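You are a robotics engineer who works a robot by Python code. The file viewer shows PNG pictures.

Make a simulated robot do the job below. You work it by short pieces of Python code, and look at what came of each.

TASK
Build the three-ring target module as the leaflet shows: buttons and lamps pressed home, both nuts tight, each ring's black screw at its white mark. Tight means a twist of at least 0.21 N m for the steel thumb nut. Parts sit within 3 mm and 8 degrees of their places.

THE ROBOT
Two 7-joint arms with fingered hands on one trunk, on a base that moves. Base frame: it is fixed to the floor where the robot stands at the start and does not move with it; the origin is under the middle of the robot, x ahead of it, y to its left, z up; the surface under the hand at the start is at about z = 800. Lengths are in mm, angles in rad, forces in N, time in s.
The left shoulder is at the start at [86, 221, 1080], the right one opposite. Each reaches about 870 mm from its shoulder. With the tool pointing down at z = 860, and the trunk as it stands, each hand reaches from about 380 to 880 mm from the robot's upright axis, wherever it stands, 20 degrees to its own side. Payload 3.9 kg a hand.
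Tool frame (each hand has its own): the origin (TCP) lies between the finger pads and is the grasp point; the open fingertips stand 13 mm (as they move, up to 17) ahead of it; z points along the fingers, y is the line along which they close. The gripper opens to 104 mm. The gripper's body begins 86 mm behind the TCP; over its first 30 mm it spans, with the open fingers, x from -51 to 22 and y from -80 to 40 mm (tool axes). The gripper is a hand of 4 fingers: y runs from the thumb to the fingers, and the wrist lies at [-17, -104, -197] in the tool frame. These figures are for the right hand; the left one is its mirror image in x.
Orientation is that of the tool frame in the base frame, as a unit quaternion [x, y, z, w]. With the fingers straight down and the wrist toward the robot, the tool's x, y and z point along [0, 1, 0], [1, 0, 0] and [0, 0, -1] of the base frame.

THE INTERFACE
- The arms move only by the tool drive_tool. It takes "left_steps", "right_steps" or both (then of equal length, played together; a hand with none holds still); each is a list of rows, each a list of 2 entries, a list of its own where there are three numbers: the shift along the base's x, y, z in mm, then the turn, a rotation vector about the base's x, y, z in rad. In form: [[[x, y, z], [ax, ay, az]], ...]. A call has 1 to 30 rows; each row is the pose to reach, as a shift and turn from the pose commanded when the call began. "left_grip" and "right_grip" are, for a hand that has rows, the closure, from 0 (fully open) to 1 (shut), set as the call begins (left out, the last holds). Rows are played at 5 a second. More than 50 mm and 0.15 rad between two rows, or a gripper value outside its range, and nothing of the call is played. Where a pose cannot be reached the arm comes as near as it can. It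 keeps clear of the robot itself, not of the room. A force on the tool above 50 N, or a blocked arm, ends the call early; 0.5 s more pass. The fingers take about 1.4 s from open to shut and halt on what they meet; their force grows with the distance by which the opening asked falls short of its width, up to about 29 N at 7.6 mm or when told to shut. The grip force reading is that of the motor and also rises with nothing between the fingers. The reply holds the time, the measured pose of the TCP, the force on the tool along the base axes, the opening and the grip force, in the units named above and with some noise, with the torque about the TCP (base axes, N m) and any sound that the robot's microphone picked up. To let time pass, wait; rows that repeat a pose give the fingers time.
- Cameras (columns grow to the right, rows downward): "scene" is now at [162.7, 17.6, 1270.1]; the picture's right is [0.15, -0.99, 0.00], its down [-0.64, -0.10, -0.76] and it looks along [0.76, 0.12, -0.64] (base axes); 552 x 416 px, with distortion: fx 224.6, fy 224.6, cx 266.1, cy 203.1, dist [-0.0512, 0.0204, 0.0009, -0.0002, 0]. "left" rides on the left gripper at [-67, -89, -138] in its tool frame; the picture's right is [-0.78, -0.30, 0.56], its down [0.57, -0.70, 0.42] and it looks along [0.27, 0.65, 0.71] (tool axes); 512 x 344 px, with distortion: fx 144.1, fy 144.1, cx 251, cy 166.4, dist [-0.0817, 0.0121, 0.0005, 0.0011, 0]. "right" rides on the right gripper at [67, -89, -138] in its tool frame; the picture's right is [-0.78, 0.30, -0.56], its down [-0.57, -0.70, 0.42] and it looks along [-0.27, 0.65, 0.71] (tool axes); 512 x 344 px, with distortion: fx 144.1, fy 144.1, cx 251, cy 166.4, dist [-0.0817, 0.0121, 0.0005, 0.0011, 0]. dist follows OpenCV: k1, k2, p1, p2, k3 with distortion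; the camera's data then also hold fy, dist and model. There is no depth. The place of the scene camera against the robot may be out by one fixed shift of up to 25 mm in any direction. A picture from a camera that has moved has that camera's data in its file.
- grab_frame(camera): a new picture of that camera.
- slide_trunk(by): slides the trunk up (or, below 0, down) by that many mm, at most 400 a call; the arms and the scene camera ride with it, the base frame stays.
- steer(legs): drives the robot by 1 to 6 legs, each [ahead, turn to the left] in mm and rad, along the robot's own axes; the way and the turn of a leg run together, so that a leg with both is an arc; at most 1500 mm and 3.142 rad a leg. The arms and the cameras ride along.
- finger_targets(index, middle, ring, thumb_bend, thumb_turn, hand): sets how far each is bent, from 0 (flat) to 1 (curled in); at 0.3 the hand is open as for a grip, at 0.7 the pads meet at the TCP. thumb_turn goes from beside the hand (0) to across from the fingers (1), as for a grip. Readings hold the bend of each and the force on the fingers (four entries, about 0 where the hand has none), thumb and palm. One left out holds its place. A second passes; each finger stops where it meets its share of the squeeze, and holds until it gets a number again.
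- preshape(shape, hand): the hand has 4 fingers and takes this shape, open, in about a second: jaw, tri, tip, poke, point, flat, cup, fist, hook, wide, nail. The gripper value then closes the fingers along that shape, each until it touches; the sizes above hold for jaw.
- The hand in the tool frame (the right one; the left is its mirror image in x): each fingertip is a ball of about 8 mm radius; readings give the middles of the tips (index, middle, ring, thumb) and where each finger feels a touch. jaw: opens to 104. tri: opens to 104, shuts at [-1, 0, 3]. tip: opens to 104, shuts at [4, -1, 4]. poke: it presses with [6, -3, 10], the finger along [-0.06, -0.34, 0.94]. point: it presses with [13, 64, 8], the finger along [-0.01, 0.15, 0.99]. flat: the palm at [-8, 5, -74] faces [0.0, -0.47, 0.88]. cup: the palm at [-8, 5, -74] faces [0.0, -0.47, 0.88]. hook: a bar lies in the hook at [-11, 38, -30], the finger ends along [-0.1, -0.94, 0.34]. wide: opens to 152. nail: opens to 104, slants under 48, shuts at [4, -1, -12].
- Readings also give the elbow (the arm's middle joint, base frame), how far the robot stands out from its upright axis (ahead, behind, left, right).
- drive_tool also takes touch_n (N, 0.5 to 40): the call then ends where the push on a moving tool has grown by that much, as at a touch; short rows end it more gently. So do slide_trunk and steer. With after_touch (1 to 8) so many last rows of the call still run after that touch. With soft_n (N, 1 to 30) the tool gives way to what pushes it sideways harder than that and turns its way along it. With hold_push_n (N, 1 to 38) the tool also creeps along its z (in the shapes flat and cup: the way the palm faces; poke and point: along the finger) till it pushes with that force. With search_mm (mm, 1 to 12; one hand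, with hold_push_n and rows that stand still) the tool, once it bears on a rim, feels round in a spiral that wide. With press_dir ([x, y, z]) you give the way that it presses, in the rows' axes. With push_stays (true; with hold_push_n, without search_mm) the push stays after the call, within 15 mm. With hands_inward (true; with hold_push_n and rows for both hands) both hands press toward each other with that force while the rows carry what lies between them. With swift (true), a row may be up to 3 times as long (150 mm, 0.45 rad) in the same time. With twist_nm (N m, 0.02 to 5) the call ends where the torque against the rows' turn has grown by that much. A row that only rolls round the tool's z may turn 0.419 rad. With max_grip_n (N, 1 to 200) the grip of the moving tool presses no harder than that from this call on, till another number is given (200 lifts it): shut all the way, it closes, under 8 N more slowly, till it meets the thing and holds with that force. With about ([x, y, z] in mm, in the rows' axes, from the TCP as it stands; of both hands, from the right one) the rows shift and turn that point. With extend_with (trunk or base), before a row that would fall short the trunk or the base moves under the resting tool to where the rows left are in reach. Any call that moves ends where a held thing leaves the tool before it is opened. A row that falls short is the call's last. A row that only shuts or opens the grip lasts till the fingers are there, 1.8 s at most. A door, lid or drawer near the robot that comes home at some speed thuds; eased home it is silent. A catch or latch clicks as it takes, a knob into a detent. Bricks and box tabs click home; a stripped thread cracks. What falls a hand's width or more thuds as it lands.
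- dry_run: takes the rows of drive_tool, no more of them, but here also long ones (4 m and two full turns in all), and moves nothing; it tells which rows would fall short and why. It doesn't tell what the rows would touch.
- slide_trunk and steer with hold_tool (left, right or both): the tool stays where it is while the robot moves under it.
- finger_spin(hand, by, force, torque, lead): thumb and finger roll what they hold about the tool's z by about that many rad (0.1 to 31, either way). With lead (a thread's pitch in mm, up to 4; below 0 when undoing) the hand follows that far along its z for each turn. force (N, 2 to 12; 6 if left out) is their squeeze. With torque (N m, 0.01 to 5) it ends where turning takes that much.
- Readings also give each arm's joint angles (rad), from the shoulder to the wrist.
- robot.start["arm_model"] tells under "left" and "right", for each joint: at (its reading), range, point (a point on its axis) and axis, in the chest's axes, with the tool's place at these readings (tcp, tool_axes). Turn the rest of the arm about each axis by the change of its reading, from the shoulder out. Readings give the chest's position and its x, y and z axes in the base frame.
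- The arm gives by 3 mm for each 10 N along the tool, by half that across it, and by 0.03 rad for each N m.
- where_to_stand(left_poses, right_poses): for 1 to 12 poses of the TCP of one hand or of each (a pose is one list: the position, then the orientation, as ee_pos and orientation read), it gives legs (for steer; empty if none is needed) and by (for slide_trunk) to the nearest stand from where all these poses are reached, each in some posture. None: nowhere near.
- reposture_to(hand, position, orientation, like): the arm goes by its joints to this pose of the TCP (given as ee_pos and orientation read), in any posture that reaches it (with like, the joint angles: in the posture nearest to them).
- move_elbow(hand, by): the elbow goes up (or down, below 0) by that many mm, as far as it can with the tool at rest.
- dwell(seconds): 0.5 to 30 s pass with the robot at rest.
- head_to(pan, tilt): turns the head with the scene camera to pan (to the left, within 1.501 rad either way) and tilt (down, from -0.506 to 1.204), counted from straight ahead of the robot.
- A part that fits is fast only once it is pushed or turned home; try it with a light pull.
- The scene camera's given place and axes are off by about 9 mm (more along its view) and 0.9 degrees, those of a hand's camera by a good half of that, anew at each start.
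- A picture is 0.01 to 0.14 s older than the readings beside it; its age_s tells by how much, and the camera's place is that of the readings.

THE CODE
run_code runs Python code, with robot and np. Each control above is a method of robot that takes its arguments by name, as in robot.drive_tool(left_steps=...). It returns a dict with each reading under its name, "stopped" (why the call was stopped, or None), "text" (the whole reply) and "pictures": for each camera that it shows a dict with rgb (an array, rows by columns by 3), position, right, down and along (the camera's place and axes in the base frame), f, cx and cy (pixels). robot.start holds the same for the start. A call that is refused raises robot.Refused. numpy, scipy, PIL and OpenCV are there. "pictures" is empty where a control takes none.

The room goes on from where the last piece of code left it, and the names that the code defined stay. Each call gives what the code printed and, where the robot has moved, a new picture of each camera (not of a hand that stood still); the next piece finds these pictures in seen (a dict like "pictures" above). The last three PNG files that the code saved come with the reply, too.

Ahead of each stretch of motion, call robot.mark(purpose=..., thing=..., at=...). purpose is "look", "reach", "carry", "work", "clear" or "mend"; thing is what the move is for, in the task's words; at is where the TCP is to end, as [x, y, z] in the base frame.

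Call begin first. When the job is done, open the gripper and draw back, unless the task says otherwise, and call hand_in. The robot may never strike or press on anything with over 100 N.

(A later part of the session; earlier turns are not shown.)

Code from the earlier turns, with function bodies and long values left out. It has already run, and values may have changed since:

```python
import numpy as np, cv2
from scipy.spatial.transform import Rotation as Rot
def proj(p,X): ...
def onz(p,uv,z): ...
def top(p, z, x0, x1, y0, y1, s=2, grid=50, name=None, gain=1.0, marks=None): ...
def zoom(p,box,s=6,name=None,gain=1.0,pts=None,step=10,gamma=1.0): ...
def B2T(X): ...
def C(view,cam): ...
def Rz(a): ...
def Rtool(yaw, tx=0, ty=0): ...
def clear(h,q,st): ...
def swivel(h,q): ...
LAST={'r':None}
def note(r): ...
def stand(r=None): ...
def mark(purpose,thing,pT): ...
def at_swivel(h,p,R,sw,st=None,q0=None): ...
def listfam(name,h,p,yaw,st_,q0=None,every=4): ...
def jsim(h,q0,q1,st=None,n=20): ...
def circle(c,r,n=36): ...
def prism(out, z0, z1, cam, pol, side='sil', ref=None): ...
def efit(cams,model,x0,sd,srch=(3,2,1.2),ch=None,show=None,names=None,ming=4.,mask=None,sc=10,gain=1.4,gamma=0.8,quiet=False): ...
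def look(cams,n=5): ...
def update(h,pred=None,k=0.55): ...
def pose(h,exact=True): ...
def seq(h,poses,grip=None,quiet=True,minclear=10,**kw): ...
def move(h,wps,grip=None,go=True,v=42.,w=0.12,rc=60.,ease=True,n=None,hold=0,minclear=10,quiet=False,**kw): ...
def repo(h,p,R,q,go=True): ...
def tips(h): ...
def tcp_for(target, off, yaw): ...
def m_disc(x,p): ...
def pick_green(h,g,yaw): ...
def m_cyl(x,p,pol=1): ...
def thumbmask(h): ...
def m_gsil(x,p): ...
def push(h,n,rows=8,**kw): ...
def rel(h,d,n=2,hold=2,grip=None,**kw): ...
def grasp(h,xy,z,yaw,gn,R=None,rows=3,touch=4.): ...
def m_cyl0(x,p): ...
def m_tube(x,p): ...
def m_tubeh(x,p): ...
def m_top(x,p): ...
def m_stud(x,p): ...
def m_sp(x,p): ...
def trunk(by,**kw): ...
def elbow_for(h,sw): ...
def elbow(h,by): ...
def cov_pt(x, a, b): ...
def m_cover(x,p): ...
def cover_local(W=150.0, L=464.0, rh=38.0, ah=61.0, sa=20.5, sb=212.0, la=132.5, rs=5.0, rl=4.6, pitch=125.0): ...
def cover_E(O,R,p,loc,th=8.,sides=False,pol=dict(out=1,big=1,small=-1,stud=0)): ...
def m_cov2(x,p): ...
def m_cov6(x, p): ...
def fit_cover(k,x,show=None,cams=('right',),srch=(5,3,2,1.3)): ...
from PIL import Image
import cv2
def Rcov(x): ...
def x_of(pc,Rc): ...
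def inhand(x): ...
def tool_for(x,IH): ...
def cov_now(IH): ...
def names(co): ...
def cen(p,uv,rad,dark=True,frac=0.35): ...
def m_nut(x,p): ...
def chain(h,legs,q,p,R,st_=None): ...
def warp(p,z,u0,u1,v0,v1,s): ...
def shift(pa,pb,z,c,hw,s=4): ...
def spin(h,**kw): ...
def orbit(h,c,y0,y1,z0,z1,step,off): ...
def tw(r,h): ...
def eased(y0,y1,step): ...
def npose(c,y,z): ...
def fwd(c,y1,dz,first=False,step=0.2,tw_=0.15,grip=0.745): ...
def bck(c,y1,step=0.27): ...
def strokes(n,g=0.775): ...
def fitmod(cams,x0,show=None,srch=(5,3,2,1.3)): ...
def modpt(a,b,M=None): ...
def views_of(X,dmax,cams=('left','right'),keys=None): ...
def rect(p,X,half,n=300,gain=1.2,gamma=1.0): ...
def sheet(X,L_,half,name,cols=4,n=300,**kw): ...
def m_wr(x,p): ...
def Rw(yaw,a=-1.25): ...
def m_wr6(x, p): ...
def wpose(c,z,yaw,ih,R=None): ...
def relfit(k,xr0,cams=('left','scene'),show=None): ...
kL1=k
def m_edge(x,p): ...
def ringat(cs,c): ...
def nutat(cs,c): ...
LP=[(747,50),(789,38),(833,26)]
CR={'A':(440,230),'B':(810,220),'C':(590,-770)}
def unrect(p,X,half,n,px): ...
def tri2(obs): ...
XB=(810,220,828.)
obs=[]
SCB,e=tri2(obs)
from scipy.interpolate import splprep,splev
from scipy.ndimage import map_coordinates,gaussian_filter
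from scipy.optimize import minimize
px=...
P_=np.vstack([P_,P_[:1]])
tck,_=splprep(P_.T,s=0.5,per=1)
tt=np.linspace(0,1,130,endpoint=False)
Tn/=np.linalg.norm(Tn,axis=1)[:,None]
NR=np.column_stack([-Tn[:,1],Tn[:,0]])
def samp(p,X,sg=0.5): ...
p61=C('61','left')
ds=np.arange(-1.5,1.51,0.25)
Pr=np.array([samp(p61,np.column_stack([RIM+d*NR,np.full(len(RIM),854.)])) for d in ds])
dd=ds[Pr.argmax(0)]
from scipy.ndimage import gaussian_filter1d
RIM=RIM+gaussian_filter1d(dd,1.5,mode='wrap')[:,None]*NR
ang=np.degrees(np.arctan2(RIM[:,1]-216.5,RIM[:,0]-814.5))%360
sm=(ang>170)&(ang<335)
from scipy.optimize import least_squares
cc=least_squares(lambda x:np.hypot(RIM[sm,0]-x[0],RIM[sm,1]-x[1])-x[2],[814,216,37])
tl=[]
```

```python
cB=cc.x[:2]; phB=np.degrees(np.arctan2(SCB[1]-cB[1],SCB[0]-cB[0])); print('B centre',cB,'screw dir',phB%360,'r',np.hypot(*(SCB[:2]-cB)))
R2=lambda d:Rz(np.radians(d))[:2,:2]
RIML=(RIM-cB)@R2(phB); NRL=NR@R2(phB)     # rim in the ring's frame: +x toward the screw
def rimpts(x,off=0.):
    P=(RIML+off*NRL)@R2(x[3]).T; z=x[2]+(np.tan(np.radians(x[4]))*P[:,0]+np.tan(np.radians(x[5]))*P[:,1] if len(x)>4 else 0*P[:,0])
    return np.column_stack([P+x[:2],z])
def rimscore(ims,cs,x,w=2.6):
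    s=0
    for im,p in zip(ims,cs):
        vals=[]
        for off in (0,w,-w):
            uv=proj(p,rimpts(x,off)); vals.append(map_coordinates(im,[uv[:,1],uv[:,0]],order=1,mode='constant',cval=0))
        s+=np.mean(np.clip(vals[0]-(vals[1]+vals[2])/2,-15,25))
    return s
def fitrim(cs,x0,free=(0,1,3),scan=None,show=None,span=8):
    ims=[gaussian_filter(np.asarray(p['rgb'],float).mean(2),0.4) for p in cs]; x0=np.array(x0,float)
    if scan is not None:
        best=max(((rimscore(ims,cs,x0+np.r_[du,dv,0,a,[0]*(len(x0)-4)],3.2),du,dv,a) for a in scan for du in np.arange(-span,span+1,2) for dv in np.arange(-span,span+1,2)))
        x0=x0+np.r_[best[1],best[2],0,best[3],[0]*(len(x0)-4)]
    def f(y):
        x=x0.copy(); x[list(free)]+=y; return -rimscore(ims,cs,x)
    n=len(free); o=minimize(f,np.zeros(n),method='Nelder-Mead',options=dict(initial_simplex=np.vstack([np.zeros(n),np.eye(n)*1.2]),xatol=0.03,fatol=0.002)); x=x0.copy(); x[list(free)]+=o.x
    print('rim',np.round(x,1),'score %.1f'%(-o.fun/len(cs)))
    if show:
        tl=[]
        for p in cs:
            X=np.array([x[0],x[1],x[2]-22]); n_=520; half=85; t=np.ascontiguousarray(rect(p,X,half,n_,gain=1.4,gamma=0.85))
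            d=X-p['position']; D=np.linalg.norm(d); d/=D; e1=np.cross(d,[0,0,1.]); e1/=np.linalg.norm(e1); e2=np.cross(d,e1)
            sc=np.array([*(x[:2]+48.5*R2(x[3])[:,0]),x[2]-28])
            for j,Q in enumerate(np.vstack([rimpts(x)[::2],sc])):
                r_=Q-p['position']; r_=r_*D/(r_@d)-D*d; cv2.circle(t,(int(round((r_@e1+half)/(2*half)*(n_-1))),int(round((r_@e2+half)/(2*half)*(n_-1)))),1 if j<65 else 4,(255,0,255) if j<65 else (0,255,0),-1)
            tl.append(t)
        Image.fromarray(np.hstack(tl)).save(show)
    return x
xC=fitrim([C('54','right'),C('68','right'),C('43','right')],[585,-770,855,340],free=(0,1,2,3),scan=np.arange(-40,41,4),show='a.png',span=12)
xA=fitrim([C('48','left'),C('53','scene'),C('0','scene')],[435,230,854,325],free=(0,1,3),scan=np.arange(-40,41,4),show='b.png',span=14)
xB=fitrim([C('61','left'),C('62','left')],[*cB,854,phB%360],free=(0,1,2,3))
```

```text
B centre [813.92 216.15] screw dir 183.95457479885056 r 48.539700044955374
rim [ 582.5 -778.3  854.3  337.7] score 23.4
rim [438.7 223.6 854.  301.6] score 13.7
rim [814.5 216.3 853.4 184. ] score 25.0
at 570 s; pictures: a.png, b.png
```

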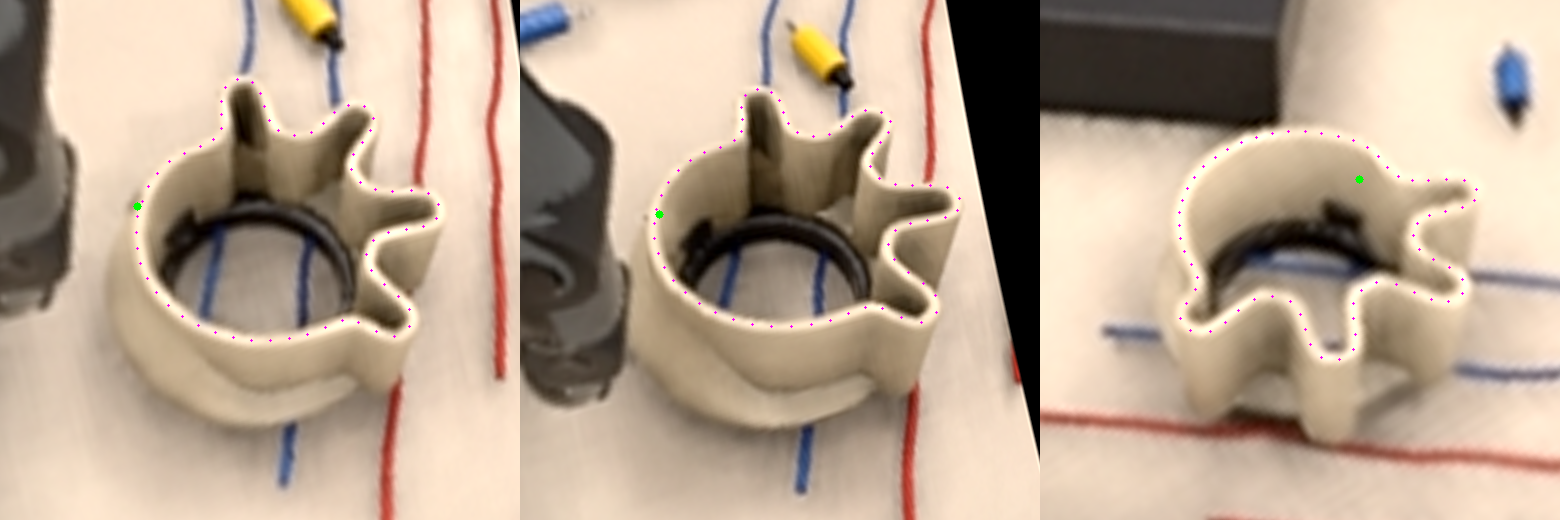

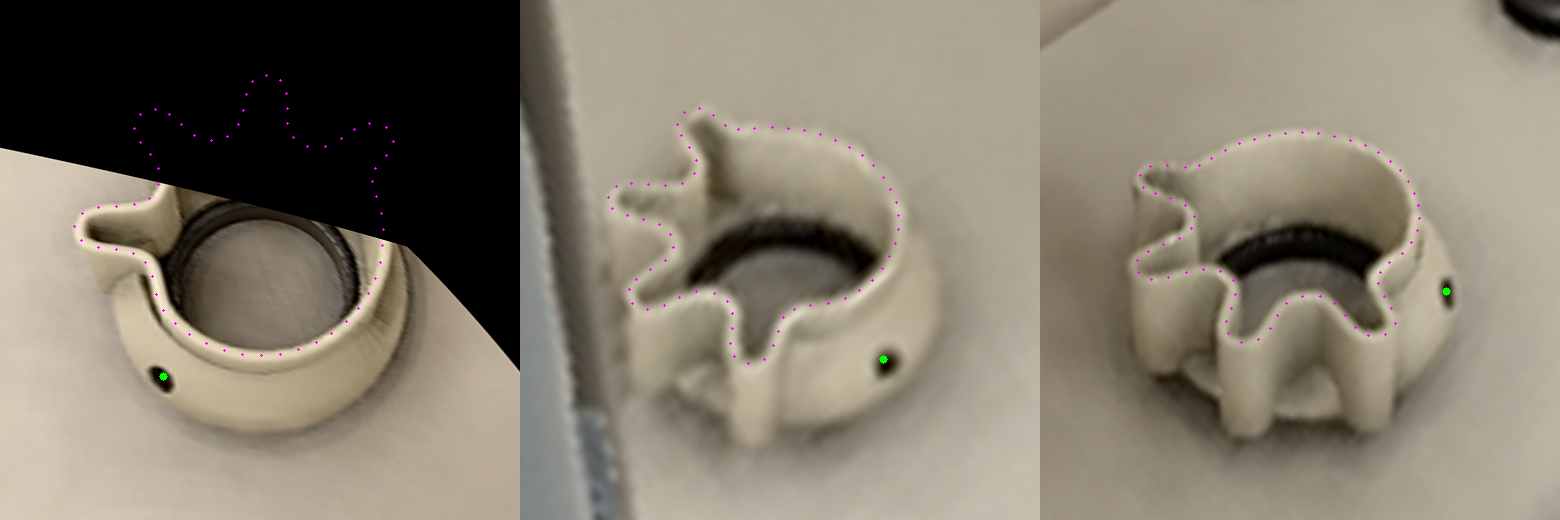

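```python
MOD=np.array([638.0,-259.9,839.0,2.95,0,0]); HL,HM,HR=modpt(0,125),modpt(0,0),modpt(0,-125)
qr=np.array(LAST['r']['right_joint angles']); pr0,Rr0=pose('right'); st=stand(); print(st)
print(robot.start['arm_model']['right']['range'])
for ch in (1285,1354):
    s_=(st[0],st[1],st[2],ch)
    q,p,R=chain('right',[[((650,-420,920),60),((610,-700,950),80),((582.5,-778,950),84)]],qr,pr0,Rr0,st)
    q,p,R=chain('right',[[((582.5,-778,850),84)],[((582.5,-778,930),84),((640,-560,950),170),((*HR,940),250),((*HR,885),250)]],q,p+[0,0,ch-st[3]],R,s_)
    print()
ql=np.array(LAST['r']['left_joint angles'])
for ch in (1285,1354):
    listfam('A yaw 48','left',np.array([438.7,223.6,850.]),48,(st[0],st[1],st[2],ch),q0=np.array([0.0,1.3,-0.5,2.1,0.5,-0.6,0.3]),every=8)
for ch in (1285,1240,1200):
  for tilt in (0,8,14):
    Rb=Rtool(-70)@Rot.from_rotvec([0,np.radians(tilt),0]).as_matrix()
    W=np.array([814.2,216.2,850])+Rb@np.array([17,-104,-197]); print(ch,tilt,np.round(W),'dist %.0f'%np.linalg.norm(W-[298,-73,ch]))
```

```text
(np.float64(210.06575764562993), np.float64(-292.31643379182003), np.float64(-0.023481776934763887), np.float64(1293.3))
[[-1.15192, 2.96706], [-0.40143, 2.56563], [-2.56563, 2.56563], [0.03491, 2.51327], [-2.86234, 2.86234], [-2.00713, 2.00713], [-3.00197, 3.00197]]
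sim right 12 rows: ik err 0.0 min clear leaf/wall/table [ 52. 219. 163.] swivel [111. 125. 130. 130. 132. 136. 137.] margin 0.00 q end [1.6, 1.73, -2.57, 1.48, -0.23, 1.06, 0.75]
sim right 4 rows: ik err 0.0 min clear leaf/wall/table [242. 301. 116.] swivel [140. 146. 149. 151. 151.] margin 0.00 q end [1.29, 1.49, -2.52, 1.35, 0.1, 0.96, 0.49]
sim right 29 rows: ik err 0.0 min clear leaf/wall/table [113. 145. 137.] swivel [148. 137. 136. 136. 136. 137. 138. 138. 138.] margin 0.00 q end [1.78, 0.32, -2.27, 1.4, -1.12, 1.31, -0.12]

sim right 12 rows: ik err 0.0 min clear leaf/wall/table [ 52. 219. 163.] swivel [111. 125. 130. 130. 132. 136. 137.] margin 0.00 q end [1.6, 1.73, -2.57, 1.48, -0.23, 1.06, 0.75]
sim right 6 rows: ik err 0.0 min clear leaf/wall/table [262. 301. 116.] swivel [140. 146. 151. 154. 157. 157. 157.] margin 0.00 q end [1.07, 1.3, -2.45, 1.18, 0.29, 0.96, 0.37]
sim right 29 rows: ik err 0.0 min clear leaf/wall/table [113. 145. 137.] swivel [156. 147. 145. 143. 143. 143. 144. 144. 144.] margin 0.00 q end [1.68, 0.15, -2.42, 1.23, -1.02, 1.19, -0.17]

A yaw 48 left chest 1285
   sw   22 [-0.58, -0.22, 0.6, 2.24, 0.12, -1.05, 0.11] [123. 135.  94.]
   sw   40 [-0.78, 0.02, 0.42, 2.23, 0.13, -0.96, 0.41] [123. 135. 117.]
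   sw   58 [-0.93, 0.29, 0.29, 2.21, 0.1, -0.87, 0.74] [123. 135. 117.]
   sw   76 [-1.05, 0.56, 0.19, 2.2, 0.04, -0.78, 1.09] [123. 135. 117.]
   sw   93 [-1.15, 0.83, 0.13, 2.17, -0.06, -0.71, 1.45] [123. 135. 117.]
A yaw 48 left chest 1354
   sw   20 [-0.54, -0.24, 0.61, 2.03, 0.1, -0.86, 0.07] [123. 135. 117.]
   sw   37 [-0.71, -0.02, 0.4, 2.02, 0.06, -0.79, 0.39] [123. 135. 117.]
   sw   54 [-0.84, 0.22, 0.24, 2.0, 0.0, -0.72, 0.73] [123. 135. 117.]
   sw   71 [-0.92, 0.48, 0.11, 1.97, -0.09, -0.67, 1.09] [123. 135. 117.]
   sw   88 [-0.98, 0.73, -0.01, 1.95, -0.19, -0.64, 1.46] [123. 135. 117.]
   sw  105 [-1.0, 0.99, -0.12, 1.93, -0.3, -0.63, 1.84] [123. 135. 117.]
   sw  122 [-0.99, 1.25, -0.25, 1.91, -0.39, -0.64, 2.2] [123. 135. 117.]
   sw  138 [-0.9, 1.5, -0.46, 1.9, -0.46, -0.68, 2.53] [123. 135. 117.]
   sw  150 [-0.67, 1.66, -0.77, 1.91, -0.49, -0.72, 2.75] [123. 135. 117.]
1285 0 [ 795.  320. 1047.] dist 676
1285 8 [ 769.  310. 1047.] dist 652
1285 14 [ 749.  303. 1045.] dist 635
1240 0 [ 795.  320. 1047.] dist 662
1240 8 [ 769.  310. 1047.] dist 637
1240 14 [ 749.  303. 1045.] dist 619
1200 0 [ 795.  320. 1047.] dist 651
1200 8 [ 769.  310. 1047.] dist 626
1200 14 [ 749.  303. 1045.] dist 608
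at 570 s; pictures: none, as the robot has not moved
```

```python
q1,p1,R1=chain('right',[[((650,-430,935),58)]],qr,pr0,Rr0,st)
pw=np.array([590,-770,945.])
for q0_ in (np.array([-0.2,1.2,-0.5,1.4,-1.4,1.0,1.6]),np.array([-0.2,1.2,-0.5,1.8,1.7,-1.0,-1.5])):
    for sw in (80,100,115):
        qh=at_swivel('right',pw,Rtool(84),sw,st=st,q0=q0_)
        if qh is None: continue
        print('sw %.0f'%swivel('right',qh),qh); jsim('right',q1,qh,n=21)
        q,p,R=chain('right',[[((582.5,-778,850),84)],[((582.5,-778,930),84),((660,-560,950),170),((*HR,940),250),((*HR,885),250)]],qh,pw,Rtool(84),st)
        print()
```

```text
sim right 4 rows: ik err 0.0 min clear leaf/wall/table [ 49. 215. 158.] swivel [109. 113. 116. 117. 117.] margin 0.29 q end [1.48, 1.34, -2.17, 2.23, 0.45, -0.21, 0.89]
sw 81 [-0.15  1.25 -0.03  1.31 -1.21  1.49  1.26]
joint path: min clear [ 52. 175. 201.] tcp [[650.0, -430.0, 935.0], [703.0, -371.0, 992.0], [726.0, -384.0, 1029.0], [728.0, -466.0, 1021.0], [693.0, -603.0, 980.0], [590.0, -770.0, 945.0]]
sim right 4 rows: ik err 0.0 min clear leaf/wall/table [238. 295. 117.] swivel [81. 80. 79. 79. 79.] margin 0.53 q end [-0.06, 1.1, -0.17, 1.1, -1.29, 1.43, 1.09]
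sim right 29 rows: ik err 0.0 min clear leaf/wall/table [105. 127. 137.] swivel [80. 79. 74. 70. 76. 81. 85. 86. 86.] margin 0.00 q end [1.12, 0.5, -1.42, 1.39, -1.96, 1.91, -0.11]

sw 101 [-0.1   1.51 -0.37  1.35 -0.87  1.3   1.15]
joint path: min clear [ 52. 165. 191.] tcp [[650.0, -430.0, 935.0], [701.0, -411.0, 968.0], [725.0, -447.0, 986.0], [717.0, -527.0, 978.0], [673.0, -640.0, 956.0], [590.0, -770.0, 945.0]]
sim right 4 rows: ik err 0.0 min clear leaf/wall/table [243. 295. 117.] swivel [100.  98.  97.  96.  96.] margin 0.72 q end [0.01, 1.29, -0.52, 1.13, -0.97, 1.27, 1.02]
sim right 29 rows: ik err 0.0 min clear leaf/wall/table [105. 127. 137.] swivel [98. 95. 86. 80. 78. 81. 85. 86. 86.] margin 0.00 q end [1.12, 0.5, -1.42, 1.39, -1.96, 1.91, -0.11]

sw 115 [ 0.13  1.68 -0.79  1.4  -0.61  1.18  1.03]
joint path: min clear [ 52. 168. 181.] tcp [[650.0, -430.0, 935.0], [696.0, -438.0, 953.0], [716.0, -488.0, 961.0], [704.0, -567.0, 955.0], [661.0, -664.0, 944.0], [590.0, -770.0, 945.0]]
sim right 4 rows: ik err 0.0 min clear leaf/wall/table [245. 295. 116.] swivel [114. 112. 111. 110. 110.] margin 0.84 q end [0.16, 1.43, -0.88, 1.18, -0.71, 1.15, 0.93]
sim right 29 rows: ik err 0.0 min clear leaf/wall/table [108. 127. 137.] swivel [112. 107.  95.  88.  85.  85.  86.  87.  87.] margin 0.02 q end [1.14, 0.5, -1.44, 1.39, -1.93, 1.89, -0.1]

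sw 80 [-0.2   1.22  0.14  1.69  1.87 -1.5  -1.52]
joint path: min clear [ 52. 125. 199.] tcp [[650.0, -430.0, 935.0], [721.0, -466.0, 928.0], [745.0, -534.0, 920.0], [723.0, -616.0, 911.0], [665.0, -697.0, 915.0], [590.0, -770.0, 945.0]]
sim right 4 rows: ik err 0.0 min clear leaf/wall/table [241. 295. 117.] swivel [80. 79. 79. 79. 79.] margin 0.52 q end [-0.12, 1.09, -0.04, 1.5, 1.76, -1.43, -1.68]
sim right 29 rows: ik err 0.0 min clear leaf/wall/table [103. 127. 137.] swivel [79. 78. 72. 67. 76. 81. 85. 85. 85.] margin 0.00 q end [1.11, 0.54, -1.52, 1.77, 1.31, -1.92, -2.87]

sw 100 [-0.19  1.48 -0.07  1.67  2.13 -1.3  -1.61]
joint path: min clear [ 52. 143. 179.] tcp [[650.0, -430.0, 935.0], [711.0, -495.0, 917.0], [720.0, -584.0, 898.0], [685.0, -668.0, 889.0], [633.0, -730.0, 902.0], [590.0, -770.0, 945.0]]
sim right 4 rows: ik err 0.0 min clear leaf/wall/table [246. 295. 117.] swivel [99. 97. 96. 96. 96.] margin 0.71 q end [-0.06, 1.28, -0.26, 1.49, 1.97, -1.27, -1.73]
sim right 29 rows: ik err 0.0 min clear leaf/wall/table [103. 127. 137.] swivel [97. 93. 82. 74. 76. 81. 85. 85. 85.] margin 0.00 q end [1.11, 0.54, -1.52, 1.77, 1.31, -1.92, -2.87]

sw 115 [-0.02  1.66 -0.38  1.65  2.33 -1.18 -1.72]
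joint path: min clear [ 52. 154. 172.] tcp [[650.0, -430.0, 935.0], [704.0, -518.0, 911.0], [701.0, -621.0, 888.0], [659.0, -704.0, 882.0], [613.0, -753.0, 899.0], [590.0, -770.0, 945.0]]
sim right 4 rows: ik err 0.0 min clear leaf/wall/table [247. 295. 117.] swivel [113. 111. 109. 108. 108.] margin 0.57 q end [0.05, 1.41, -0.5, 1.48, 2.15, -1.17, -1.8]
sim right 29 rows: ik err 0.0 min clear leaf/wall/table [103. 127. 137.] swivel [110. 104.  90.  80.  76.  81.  85.  85.  85.] margin 0.00 q end [1.11, 0.54, -1.52, 1.77, 1.31, -1.92, -2.87]
at 570 s; pictures: none, as the robot has not moved
```

```python
pw=np.array([590,-770,930.])
qh=at_swivel('right',pw,Rtool(84),110,st=st,q0=np.array([-0.2,1.2,-0.5,1.4,-1.4,1.0,1.6])); print(qh); jsim('right',q1,qh,n=21)
for ch in (1340,1370):
    s_=(st[0],st[1],st[2],ch)
    for mid in ((660,-560,940),(640,-520,935)):
        q,p,R=chain('right',[[((582.5,-778,850),84)],[((582.5,-778,925),84),(mid,170),((*HR,935),250),((*HR,885),250)]],qh,pw+[0,0,ch-st[3]],Rtool(84),s_)
    print()
print(robot.dry_run.__doc__)
```

```text
[ 0.03  1.58 -0.64  1.35 -0.72  1.21  1.06]
joint path: min clear [ 52. 166. 178.] tcp [[650.0, -430.0, 935.0], [699.0, -428.0, 956.0], [721.0, -472.0, 965.0], [711.0, -551.0, 955.0], [667.0, -654.0, 937.0], [590.0, -770.0, 930.0]]
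sim right 5 rows: ik err 0.0 min clear leaf/wall/table [264. 294. 116.] swivel [108. 106. 104. 103. 102. 102.] margin 0.81 q end [0.14, 1.26, -0.78, 1.01, -0.85, 1.19, 0.9]
sim right 29 rows: ik err 0.0 min clear leaf/wall/table [113. 127. 137.] swivel [104. 101.  92.  86.  84.  84.  86.  87.  87.] margin 0.10 q end [1.08, 0.44, -1.48, 1.27, -2.0, 1.82, -0.13]
sim right 5 rows: ik err 0.0 min clear leaf/wall/table [264. 294. 116.] swivel [108. 106. 104. 103. 102. 102.] margin 0.81 q end [0.14, 1.26, -0.78, 1.01, -0.85, 1.19, 0.9]
sim right 29 rows: ik err 0.0 min clear leaf/wall/table [114. 145. 137.] swivel [104. 101.  92.  85.  82.  83.  86.  88.  88.] margin 0.10 q end [1.08, 0.44, -1.48, 1.27, -1.99, 1.82, -0.13]

sim right 6 rows: ik err 0.0 min clear leaf/wall/table [259. 294. 116.] swivel [108. 106. 104. 102. 101. 100. 100.] margin 0.81 q end [0.18, 1.17, -0.82, 0.89, -0.86, 1.19, 0.85]
sim right 29 rows: ik err 0.0 min clear leaf/wall/table [118. 127. 137.] swivel [102. 100.  93.  87.  86.  86.  87.  88.  88.] margin 0.16 q end [1.06, 0.39, -1.52, 1.18, -2.01, 1.76, -0.15]
sim right 6 rows: ik err 0.0 min clear leaf/wall/table [259. 294. 116.] swivel [108. 106. 104. 102. 101. 100. 100.] margin 0.81 q end [0.18, 1.17, -0.82, 0.89, -0.86, 1.19, 0.85]
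sim right 29 rows: ik err 0.0 min clear leaf/wall/table [114. 145. 137.] swivel [102. 100.  92.  86.  83.  84.  87.  89.  89.] margin 0.16 q end [1.06, 0.39, -1.53, 1.18, -2.0, 1.75, -0.15]

None
at 570 s; pictures: none, as the robot has not moved
```

```python
mark('clear','white ring',pw)
r=move('right',[((650,-430,935),Rtool(58))],v=30)
r=repo('right',pw,Rtool(84),qh)
k=look(['scene','left','right']); kC2=k
xC=fitrim([C(k,'right')],xC,free=(0,1,3),show='a.png')
def redcen(p,X,rad):
    im=np.asarray(p['rgb'],float); a=proj(p,np.array(X,float))
    for it in range(3):
        yy,xx=np.mgrid[int(a[1])-rad:int(a[1])+rad+2,int(a[0])-rad:int(a[0])+rad+2]; yy=np.clip(yy,0,im.shape[0]-1); xx=np.clip(xx,0,im.shape[1]-1); I=im[yy,xx]
        w=np.clip(((I[...,0]-I[...,1])/(I[...,0]+I[...,1]+10)-0.25)/0.25,0,1)
        a=np.array([(w*xx).sum(),(w*yy).sum()])/w.sum()
    return a
LAMP=[]
for xy in LP:
    obs=[(C(k_,c_),redcen(C(k_,c_),(*xy,827),rad)) for k_,c_,rad in (('59','left',8),('52','right',8),('53','right',8),('53','scene',5),(k,'scene',5))]
    X,e=tri2(obs); LAMP.append(X); print(X,e)
LH=[modpt(71.9,b) for b in (125,0,-125)]; print(LH)
ql=np.array(LAST['r']['left_joint angles']); p0,R0=pose('left'); q,p,R=ql,p0,R0
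for i,j in ((0,2),(1,1),(2,0)):
    q,p,R=chain('left',[[((*LAMP[i][:2],885),-68),((*LAMP[i][:2],830),-68)],[((*LAMP[i][:2],890),-68),((*LH[j],890),-75),((*LH[j],854),-75)],[((*LH[j],890),-75)]],q,p,R)
```

```text
sim right 4 rows: ik err 0.0 min clear leaf/wall/table [ 49. 215. 158.] swivel [109. 113. 116. 117. 117.] margin 0.29 q end [1.48, 1.34, -2.17, 2.23, 0.45, -0.21, 0.89]
R t 571.2 [ 649.85 -429.71  934.66] ypr [57.94  0.01 -0.02] F [-0.09  0.58  0.4 ] M [0.04, -0.01, -0.02] gap 100.4 gf 0.1 [0.1, 0.0, 0.0, 0.0, 0.0, 0.1] sw 117 q6 -0.22 mg 0.28
joint path: min clear [ 51. 165. 178.] tcp [[650.0, -430.0, 934.0], [702.0, -430.0, 957.0], [722.0, -480.0, 965.0], [707.0, -567.0, 953.0], [654.0, -679.0, 934.0]]
R t 574.3 [ 589.82 -770.21  930.15] ypr [83.96 -0.11  0.04] F [0.76 0.02 0.5 ] M [-0.04, -0.04, 0.01] gap 100.4 gf 0.0 [0.0, 0.0, 0.0, 0.0, 0.0, 0.0] sw 126 q6 1.12 mg 0.77
rim [ 583.3 -777.7  854.3  337.9] score 19.1
[739.18  33.62 842.73] [array([ 2.2, -2.3]), array([-1.9, -6.5]), array([ 1.6, -1.9]), array([ 2.6, -0.3]), array([-3.3,  3.9])]
[784.26  34.95 828.55] [array([0. , 1.4]), array([-2.2,  0.6]), array([-1.5,  0.7]), array([0.2, 0.6]), array([ 0.4, -2.5])]
[829.54  23.38 828.77] [array([0.9, 0.2]), array([-0.7,  0. ]), array([-0.4, -0.1]), array([0.2, 0.2]), array([-0.1, -0.5])]
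[array([ 703.37, -131.37]), array([ 709.8, -256.2]), array([ 716.24, -381.03])]
sim left 8 rows: ik err 0.0 min clear leaf/wall/table [ 82. 133.  97.] swivel [115. 116. 118. 119. 120. 120. 121. 121. 121.] margin 0.36 q end [0.96, 1.35, -1.49, 1.55, 2.34, -0.63, -1.32]
sim left 14 rows: ik err 0.1 min clear leaf/wall/table [126. 133. 117.] swivel [121. 119. 117. 117. 116. 110. 107. 106.] margin 0.53 q end [1.35, 0.62, -1.83, 1.7, 1.11, -0.35, 0.34]
sim left 3 rows: ik err 0.0 min clear leaf/wall/table [132. 161. 131.] swivel [107. 107. 108. 108.] margin 0.74 q end [1.42, 0.67, -1.81, 1.78, 1.17, -0.38, 0.34]
sim left 13 rows: ik err 0.1 min clear leaf/wall/table [141.  88.  97.] swivel [109. 117. 120. 118. 118. 119. 120. 120.] margin 0.49 q end [1.0, 1.21, -1.47, 1.33, 2.37, -0.73, -1.35]
sim left 12 rows: ik err 0.0 min clear leaf/wall/table [136.  88. 115.] swivel [120. 118. 118. 118. 122. 120. 119.] margin 0.50 q end [1.43, 0.93, -2.02, 1.9, 1.23, -0.18, 0.15]
sim left 3 rows: ik err 0.0 min clear leaf/wall/table [131. 168. 131.] swivel [120. 121. 122. 122.] margin 0.52 q end [1.55, 0.97, -2.04, 1.98, 1.34, -0.2, 0.11]
sim left 11 rows: ik err 0.1 min clear leaf/wall/table [138.  43.  97.] swivel [126. 126. 122. 120. 118. 118. 118. 118. 118. 119. 119. 119.] margin 0.47 q end [1.04, 1.04, -1.45, 1.08, 2.38, -0.82, -1.37]
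sim left 9 rows: ik err 0.0 min clear leaf/wall/table [133.  43. 116.] swivel [119. 118. 118. 118. 119. 119. 120. 121. 121. 121.] margin 0.49 q end [1.32, 1.24, -1.87, 1.94, 1.93, -0.32, -0.73]
sim left 3 rows: ik err 0.0 min clear leaf/wall/table [125. 174. 131.] swivel [121. 120. 120. 120.] margin 0.50 q end [1.39, 1.3, -1.87, 2.02, 1.94, -0.37, -0.69]
at 574 s; pictures: scene, right, a.png
```

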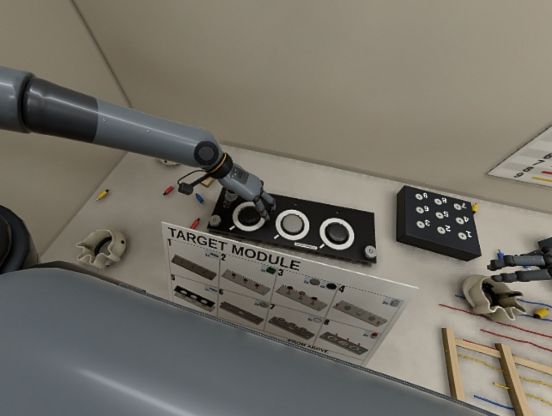

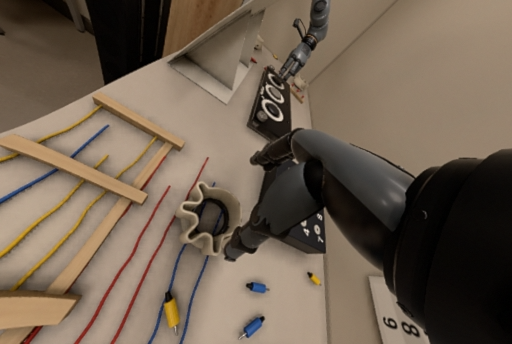

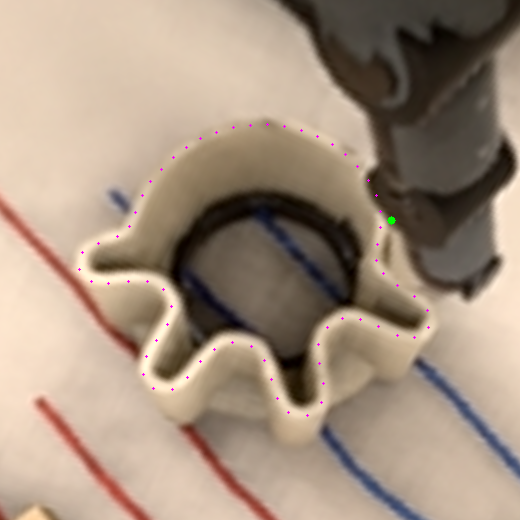

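```python
print(stand(),LAST['r']['right_joint angles'],pose('left')[0],B2T(LAST['r']['left_ee_pos']))
LAMP=[]
for xy in LP:
    obs=[(C(k_,c_),redcen(C(k_,c_),(*xy,827),rad)) for k_,c_,rad in (('59','left',8),('52','right',8),('53','right',8),('53','scene',5),(kL1,'scene',5))]
    X,e=tri2(obs); LAMP.append(X); print(X,e)
update('left'); print(pose('left')[0],clear('left',np.array(LAST['r']['left_joint angles']),stand()))
```

```text
(np.float64(210.26997683617992), np.float64(-290.4594753856592), np.float64(-0.023481776934763887), np.float64(1264.2)) [0.757, 1.791, -1.555, 1.473, -0.428, 1.119, 0.92] [ 628.84 -131.95  882.88] [ 627.84 -133.18  882.6 ]
[744.6   49.1  827.68] [array([ 0.9, -0.1]), array([-2. , -0.8]), array([-0.5, -0.1]), array([-0.1,  0. ]), array([ 0.1, -0.1])]
[787.66  36.83 827.97] [array([ 0.9, -0.1]), array([-0.8, -0.1]), array([-0.5, -0.3]), array([ 0.1, -0.1]), array([-0.1,  0.1])]
[831.36  24.68 827.8 ] [array([ 1.1, -0.2]), array([-0.4, -0. ]), array([-0.2, -0.3]), array([ 0.1, -0.1]), array([-0.2,  0.2])]
[ 628.23 -132.82  882.21] (np.float64(75.0275948187492), np.float64(206.96119164442234), np.float64(147.48064880217476))
at 574 s; pictures: none, as the robot has not moved
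```

```python
def m_lamp(x,p):
    # red lens: silhouette of a capsule-like dome; x=(u,v,z of collar top, r, height)
    u,v,z0,r,hh=x[:5]; c=np.array([u,v]); d=c-p['position'][:2]; D=np.linalg.norm(d); d=d/D; n=np.array([-d[1],d[0]]); rows=[]
    el=np.arctan2(p['position'][2]-z0-hh/2,D); up=np.array([*(d*np.sin(el)),np.cos(el)]); n3=np.array([*n,0])
    top_=np.array([u,v,z0+hh-r])
    for t in np.linspace(0,np.pi,11):
        o=np.cos(t)*n3+np.sin(t)*up; tg=-np.sin(t)*n3+np.cos(t)*up; rows.append([*(top_+r*o),*o,*tg])
    for t in np.linspace(0,np.pi,9):
        o=np.cos(t)*n3-np.sin(t)*np.array([*d,0]); rows.append([*(np.array([u,v,z0])+r*o),*o,*np.cross([0,0,1.],o)])
    return np.array(rows)
yaw=-68; TOFFL=(-0.8,-3.9)
xy=tcp_for(LAMP[0],TOFFL,yaw)
mark('reach','lamp',[*xy,830.5])
r=note(robot.preshape(shape='tip',hand='left')); update('left',pose('left'))
r=move('left',[((*xy,885),Rtool(yaw)),((*xy,853),Rtool(yaw))],rc=35,grip=1-32/104,max_grip_n=200)
k=look(['scene','left']); pl=C(k,'left'); print(tips('left'))
a=redcen(pl,LAMP[0],9); print(onz(pl,a,827.8))
zoom(pl,(int(a[0])-35,int(a[1])-28,int(a[0])+35,int(a[1])+28),s=12,name='a.png',gain=1.4,gamma=0.8,pts=[proj(pl,np.array([*LAMP[0][:2],z])) for z in (815,821,828,834)])
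```

```text
sim left 8 rows: ik err 0.0 min clear leaf/wall/table [ 82. 124. 120.] swivel [115. 116. 117. 118. 119. 120. 121. 121. 121.] margin 0.36 q end [0.99, 1.38, -1.47, 1.52, 2.37, -0.7, -1.33]
L t 577.3 [748.28  50.45 852.3 ] ypr [-68.     0.11   0.05] F [-1.04  0.09 -0.4 ] M [0.02, 0.01, 0.0] gap 28.5 gf 0.0 [0.0, 0.0, 0.0, 0.1, 0.0, 0.0] sw 121 q6 -0.70 mg 0.51
[[-9.1, 23.0, 5.6], [11.1, -3.7, -46.1], [30.0, -6.7, -54.2], [0.4, -23.9, 2.2]]
[745.6   49.12 827.8 ]
at 577 s; pictures: scene, left, a.png
```

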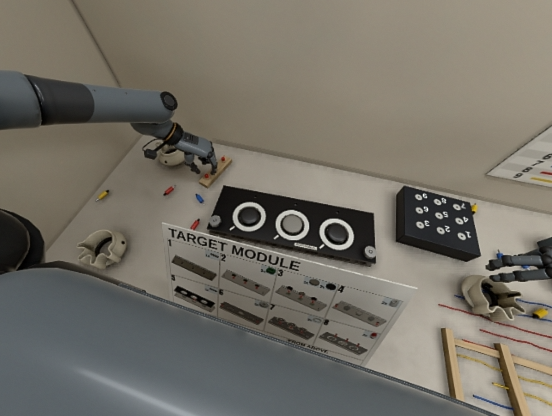

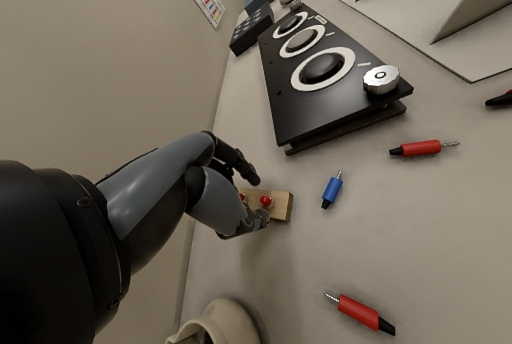

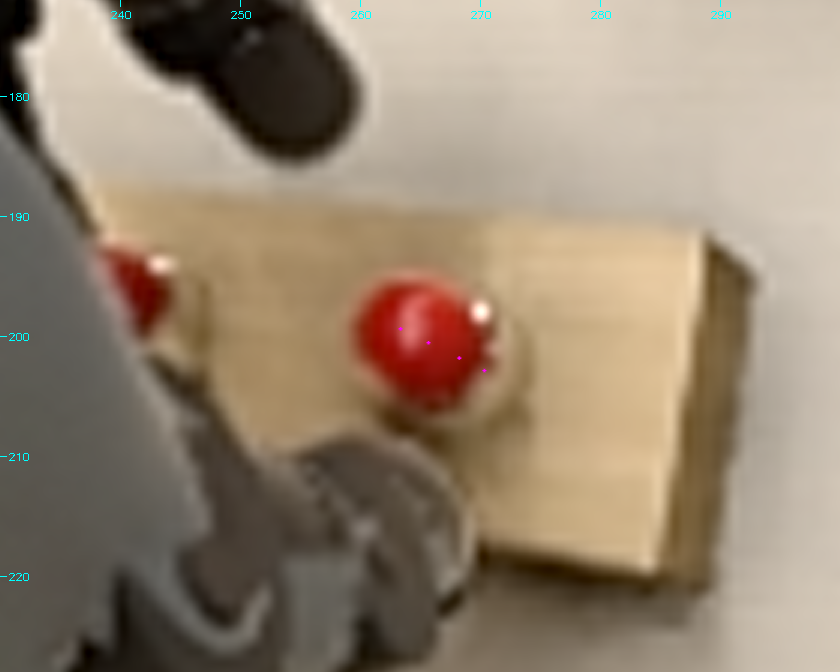

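```python
TOFFL=(-0.8,-3.6)
xy=tcp_for((745.4,49.1),TOFFL,yaw)
r=grasp('left',xy,830.8,yaw,14,touch=3.)
kg=look(['left']); pg=C(kg,'left')
mark('carry','lamp',[*tcp_for(LH[2],TOFFL,-75),855])
p0,R0=pose('left'); Pg=p0.copy()
r=seq('left',[(p0+[0,0,z],R0) for z in (3,8,16,26,36)],touch_n=6)
k=look(['scene','left']); pl=C(k,'left'); ps=C(k,'scene')
zoom(pg,(228,172,288,222),s=12,name='a.png',gain=1.6,gamma=0.8); zoom(pl,(228,172,288,222),s=12,name='b.png',gain=1.6,gamma=0.8)
```

```text
L t 578.8 [748.67  49.68 831.58] ypr [-68.    -0.16  -0.  ] F [0.17 0.15 0.4 ] M [0.0, 0.0, 0.01] gap 29.1 gf 0.1 [0.0, 0.1, 0.0, 0.1, 0.1, 0.0] sw 121 q6 -0.69 mg 0.50
L t 580.9 [748.51  49.58 831.88] ypr [-68.    -0.23   0.01] F [-0.15 -0.37  0.2 ] M [0.02, -0.01, 0.01] gap 7.7 gf 14.0 [12.7, 0.0, 0.1, 0.0, 12.9, 0.1] sw 121 q6 -0.69 mg 0.50
   > left_touch: [[-6.0, 5.2, 5.4], -, -, [-0.1, -7.2, 4.0]]
tips [[-8.7, 8.9, 4.2], [10.8, -4.8, -55.0], [29.5, -7.0, -63.1], [2.2, -11.8, 2.5]]
L t 582.8 [749.2   48.72 867.63] ypr [-68.    -0.25   0.03] F [-0.33  0.24 -0.4 ] M [0.0, 0.0, 0.01] gap 7.7 gf 14.1 [13.9, 0.0, 0.0, 0.1, 14.0, 0.1] sw 119 q6 -0.72 mg 0.52
   > left_touch: [[-5.6, 4.5, 5.3], -, -, [-1.6, -6.4, 4.1]]
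at 583 s; pictures: scene, left, a.png, b.png
```

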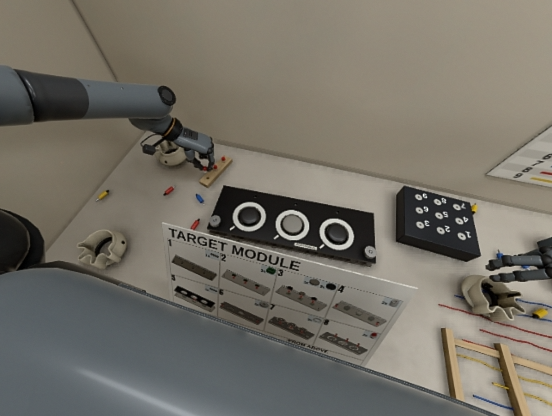

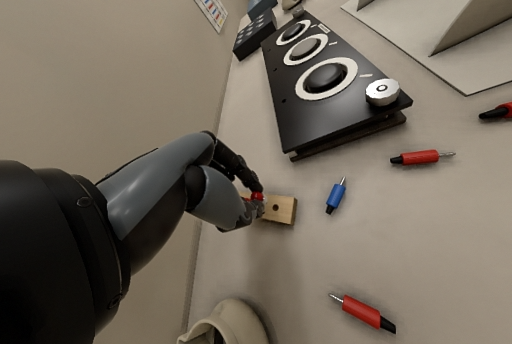

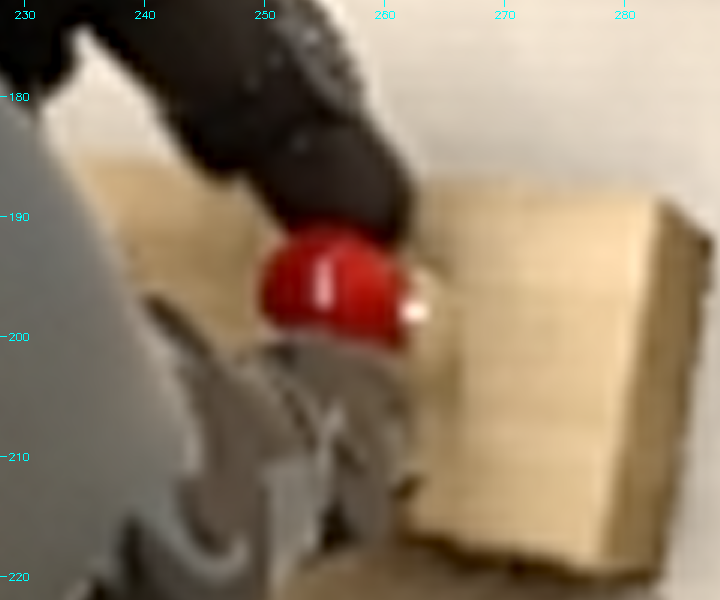

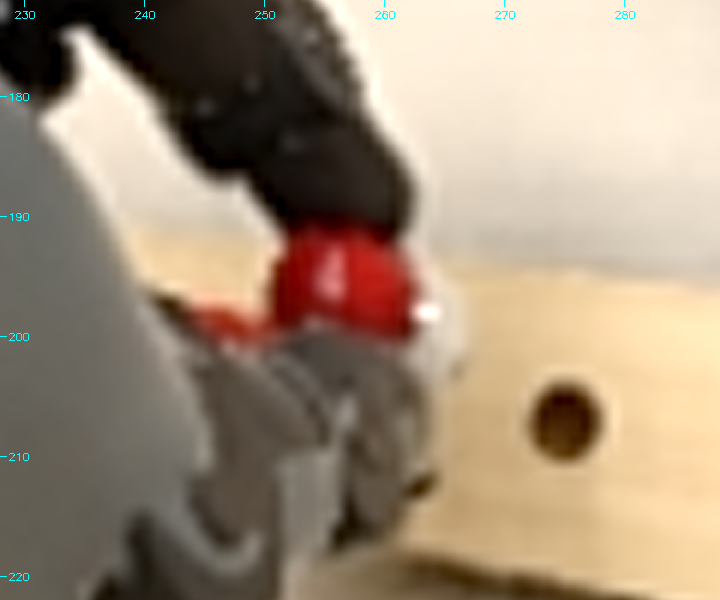

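```python
def holefit(p,c,z,r=4.3,show=None,pol=1):
    return efit([p],lambda x,pp:prism(circle(x[:2],x[3],16),x[2],x[2],pp,pol,'top'),[*c,z,r],[2,2,0.01,0.7],names=['u','v','z','r'],srch=(2.5,1.5,1.2),ming=1.5,show=show,gain=2.5)
hh_=holefit(pl,onz(pl,np.array([275.2,207.2]),815.)[:2],815.)
p0,R0=pose('left')
lampT=R0.T@(np.array([*hh_[:2],815])-Pg); print('axis in tool at grasp',lampT)
LIH=np.array([-4.7,-0.9,16.9])
yawP=-75; Rp_=Rtool(yawP)
r=move('left',[(p0+[-5,-20,22],R0),wpose(LH[2],878,yawP,LIH,Rp_),wpose(LH[2],860,yawP,LIH,Rp_)],rc=35)
k=look(['scene','left']); pl=C(k,'left'); ps=C(k,'scene'); p0,R0=pose('left')
zoom(pl,(228,172,288,222),s=14,name='a.png',gain=2.2,gamma=0.7,pts=[proj(pl,np.array([*LH[2],z])) for z in (839,)]+[proj(pl,p0+R0@(LIH+[0,0,dz])) for dz in (-19,-6,0,10)])
a=proj(ps,p0+R0@LIH); zoom(ps,(int(a[0])-18,int(a[1])-18,int(a[0])+18,int(a[1])+14),s=18,name='b.png',gain=2,gamma=0.7,pts=[proj(ps,np.array([*LH[2],839.])),a])
```

```text
fit u=746.1(0.2), v=49.7(0.2), z=815.0(0.0), r=4.6(0.1) | n,mad [(16, 0.04)]
axis in tool at grasp [-2.19 -1.08 16.88]
sim left 13 rows: ik err 0.1 min clear leaf/wall/table [134. 126. 143.] swivel [119. 116. 115. 114. 111. 107. 105. 105.] margin 0.55 q end [1.36, 0.65, -1.78, 1.73, 1.18, -0.4, 0.28]
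L t 586.0 [ 722.03 -381.35  876.61] ypr [-74.88   0.05  -0.18] F [0.54 0.   0.3 ] M [0.02, 0.0, 0.02] gap 7.3 gf 13.8 [14.1, 0.1, 0.0, 0.0, 13.8, 0.0] sw 107 q6 -0.39 mg 0.77
   > left_touch: [[-6.5, 4.6, 5.8], -, -, [-1.8, -6.2, 4.4]]
at 586 s; pictures: scene, left, a.png, b.png
```

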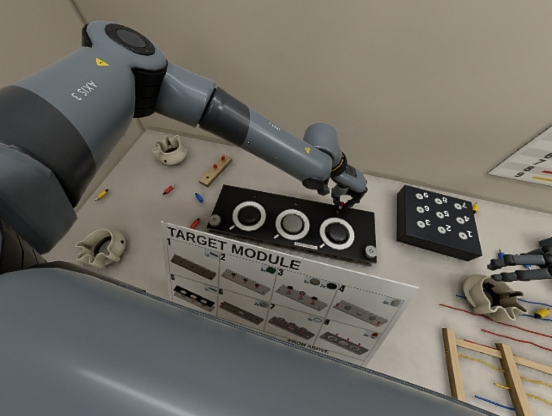

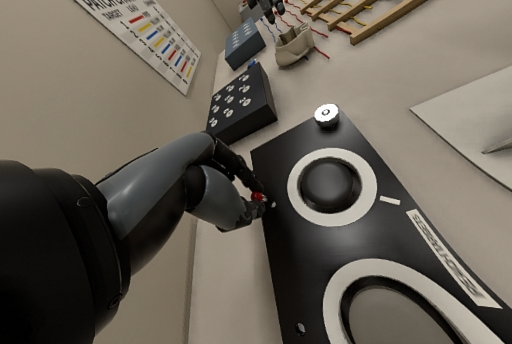

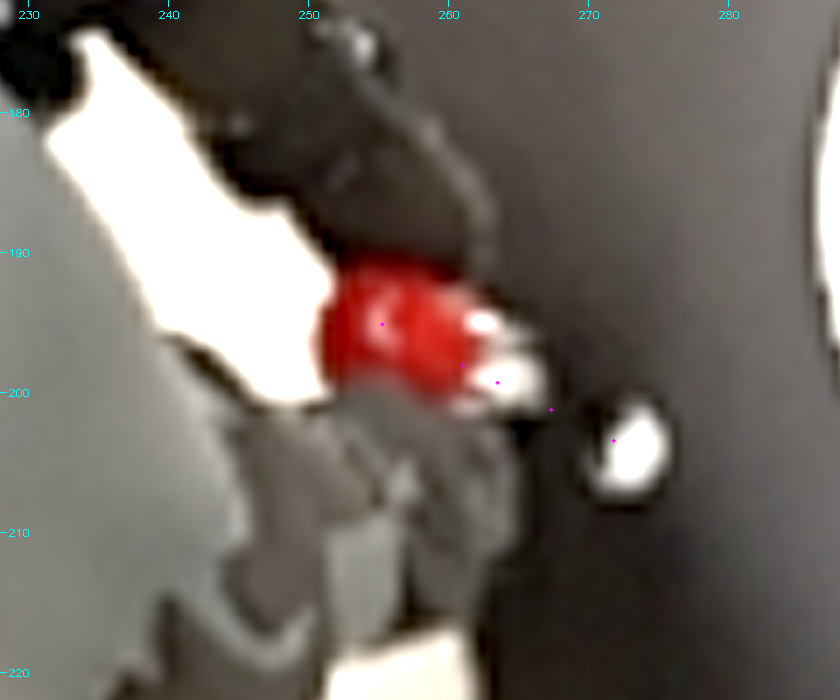

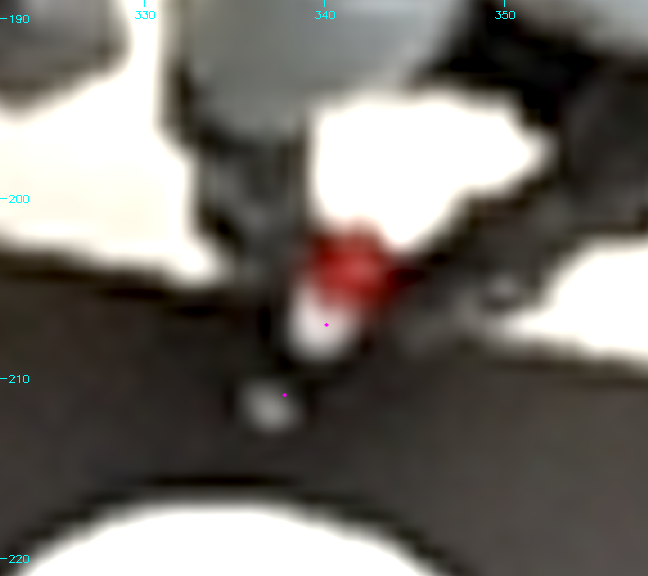

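```python
hc=cen(pl,(273.1,204.0),5,dark=False,frac=0.4); Xh=onz(pl,hc,835.8); print(hc,Xh,LH[2])
# lamp axis: compare with the picture taken while it still stood in the holder
def redmask(p):
    I=np.asarray(p['rgb'],float); return np.clip(((I[...,0]-I[...,1])/(I[...,0]+I[...,1]+10)-0.2)/0.3,0,1)
def redshift(pa,pb):
    A=redmask(pa)[184:208,248:268].astype(np.float32); B=redmask(pb)[184:208,248:268].astype(np.float32)
    M=np.eye(2,3,dtype=np.float32); cc_,M=cv2.findTransformECC(A,B,M,cv2.MOTION_TRANSLATION,(3,200,1e-6),None,1); return M[:,2],cc_
sh,cc_=redshift(pg,pl); print('red shift px',sh,cc_)
ag=proj(pg,np.array([*hh_[:2],827.5])); print('axis px at grasp',ag,'red centroid',redcen(pg,(*hh_[:2],827.5),8), 'now',redcen(pl,p0+R0@[-3,-1,4.4],8))
Xl=onz(pl,ag+sh,p0[2]-4.4); print('lamp axis',Xl,'in tool',R0.T@(Xl-p0))
print('shift',Xh[:2]-Xl[:2])
hs=cen(ps,(337,211.5),2,dark=False); print('scene hole',onz(ps,hs,835.8),'lamp',onz(ps,redcen(ps,Xl,4),p0[2]-4))
```

```text
[273.36 204.23] [ 715.59 -380.51  835.8 ] [ 716.24 -381.03]
red shift px [ 0.5  -0.07] 0.9496442998747721
axis px at grasp [256.6  197.83] red centroid [255.88 195.03] now [256.47 195.02]
lamp axis [ 718.97 -380.82  872.21] in tool [-2.8  -1.3   4.41]
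shift [-3.38  0.31]
scene hole [ 715.1  -379.82  835.8 ] lamp [ 718.92 -383.07  872.61]
at 586 s; pictures: none, as the robot has not moved
```

```python
d=np.array([-3.3,0.5]); p0,R0=pose('left')
zs=[1.5,3.5,5.5]+list(np.arange(7,25,1.5))
r=seq('left',[(p0+[*(d*min(1,z/3.5)),-z],R0) for z in zs],touch_n=4.0)
k=look(['left']); pl=C(k,'left'); p1,R1=pose('left')
zoom(pl,(228,172,288,222),s=14,name='a.png',gain=2.2,gamma=0.7,pts=[proj(pl,np.array([*Xh[:2],839.]))])
```

```text
L t 589.8 [ 719.28 -380.11  855.6 ] ypr [-74.74  -0.01  -0.32] F [1.65 0.09 1.5 ] M [-0.06, 0.01, -0.01] gap 7.3 gf 14.3 [14.7, 0.0, 0.0, 0.1, 14.1, 0.0] sw 105 q6 -0.37 mg 0.76
   > left_touch: [[-5.7, 4.7, 5.9], -, -, [-1.6, -7.1, 2.9]]
   > heard: snap
   > stopped in row 15 (left hand): the force on the tool changed by as much as was asked; the commanded pose now lies on the row's line, as far along as the tool got
at 590 s; pictures: scene, left, a.png
```

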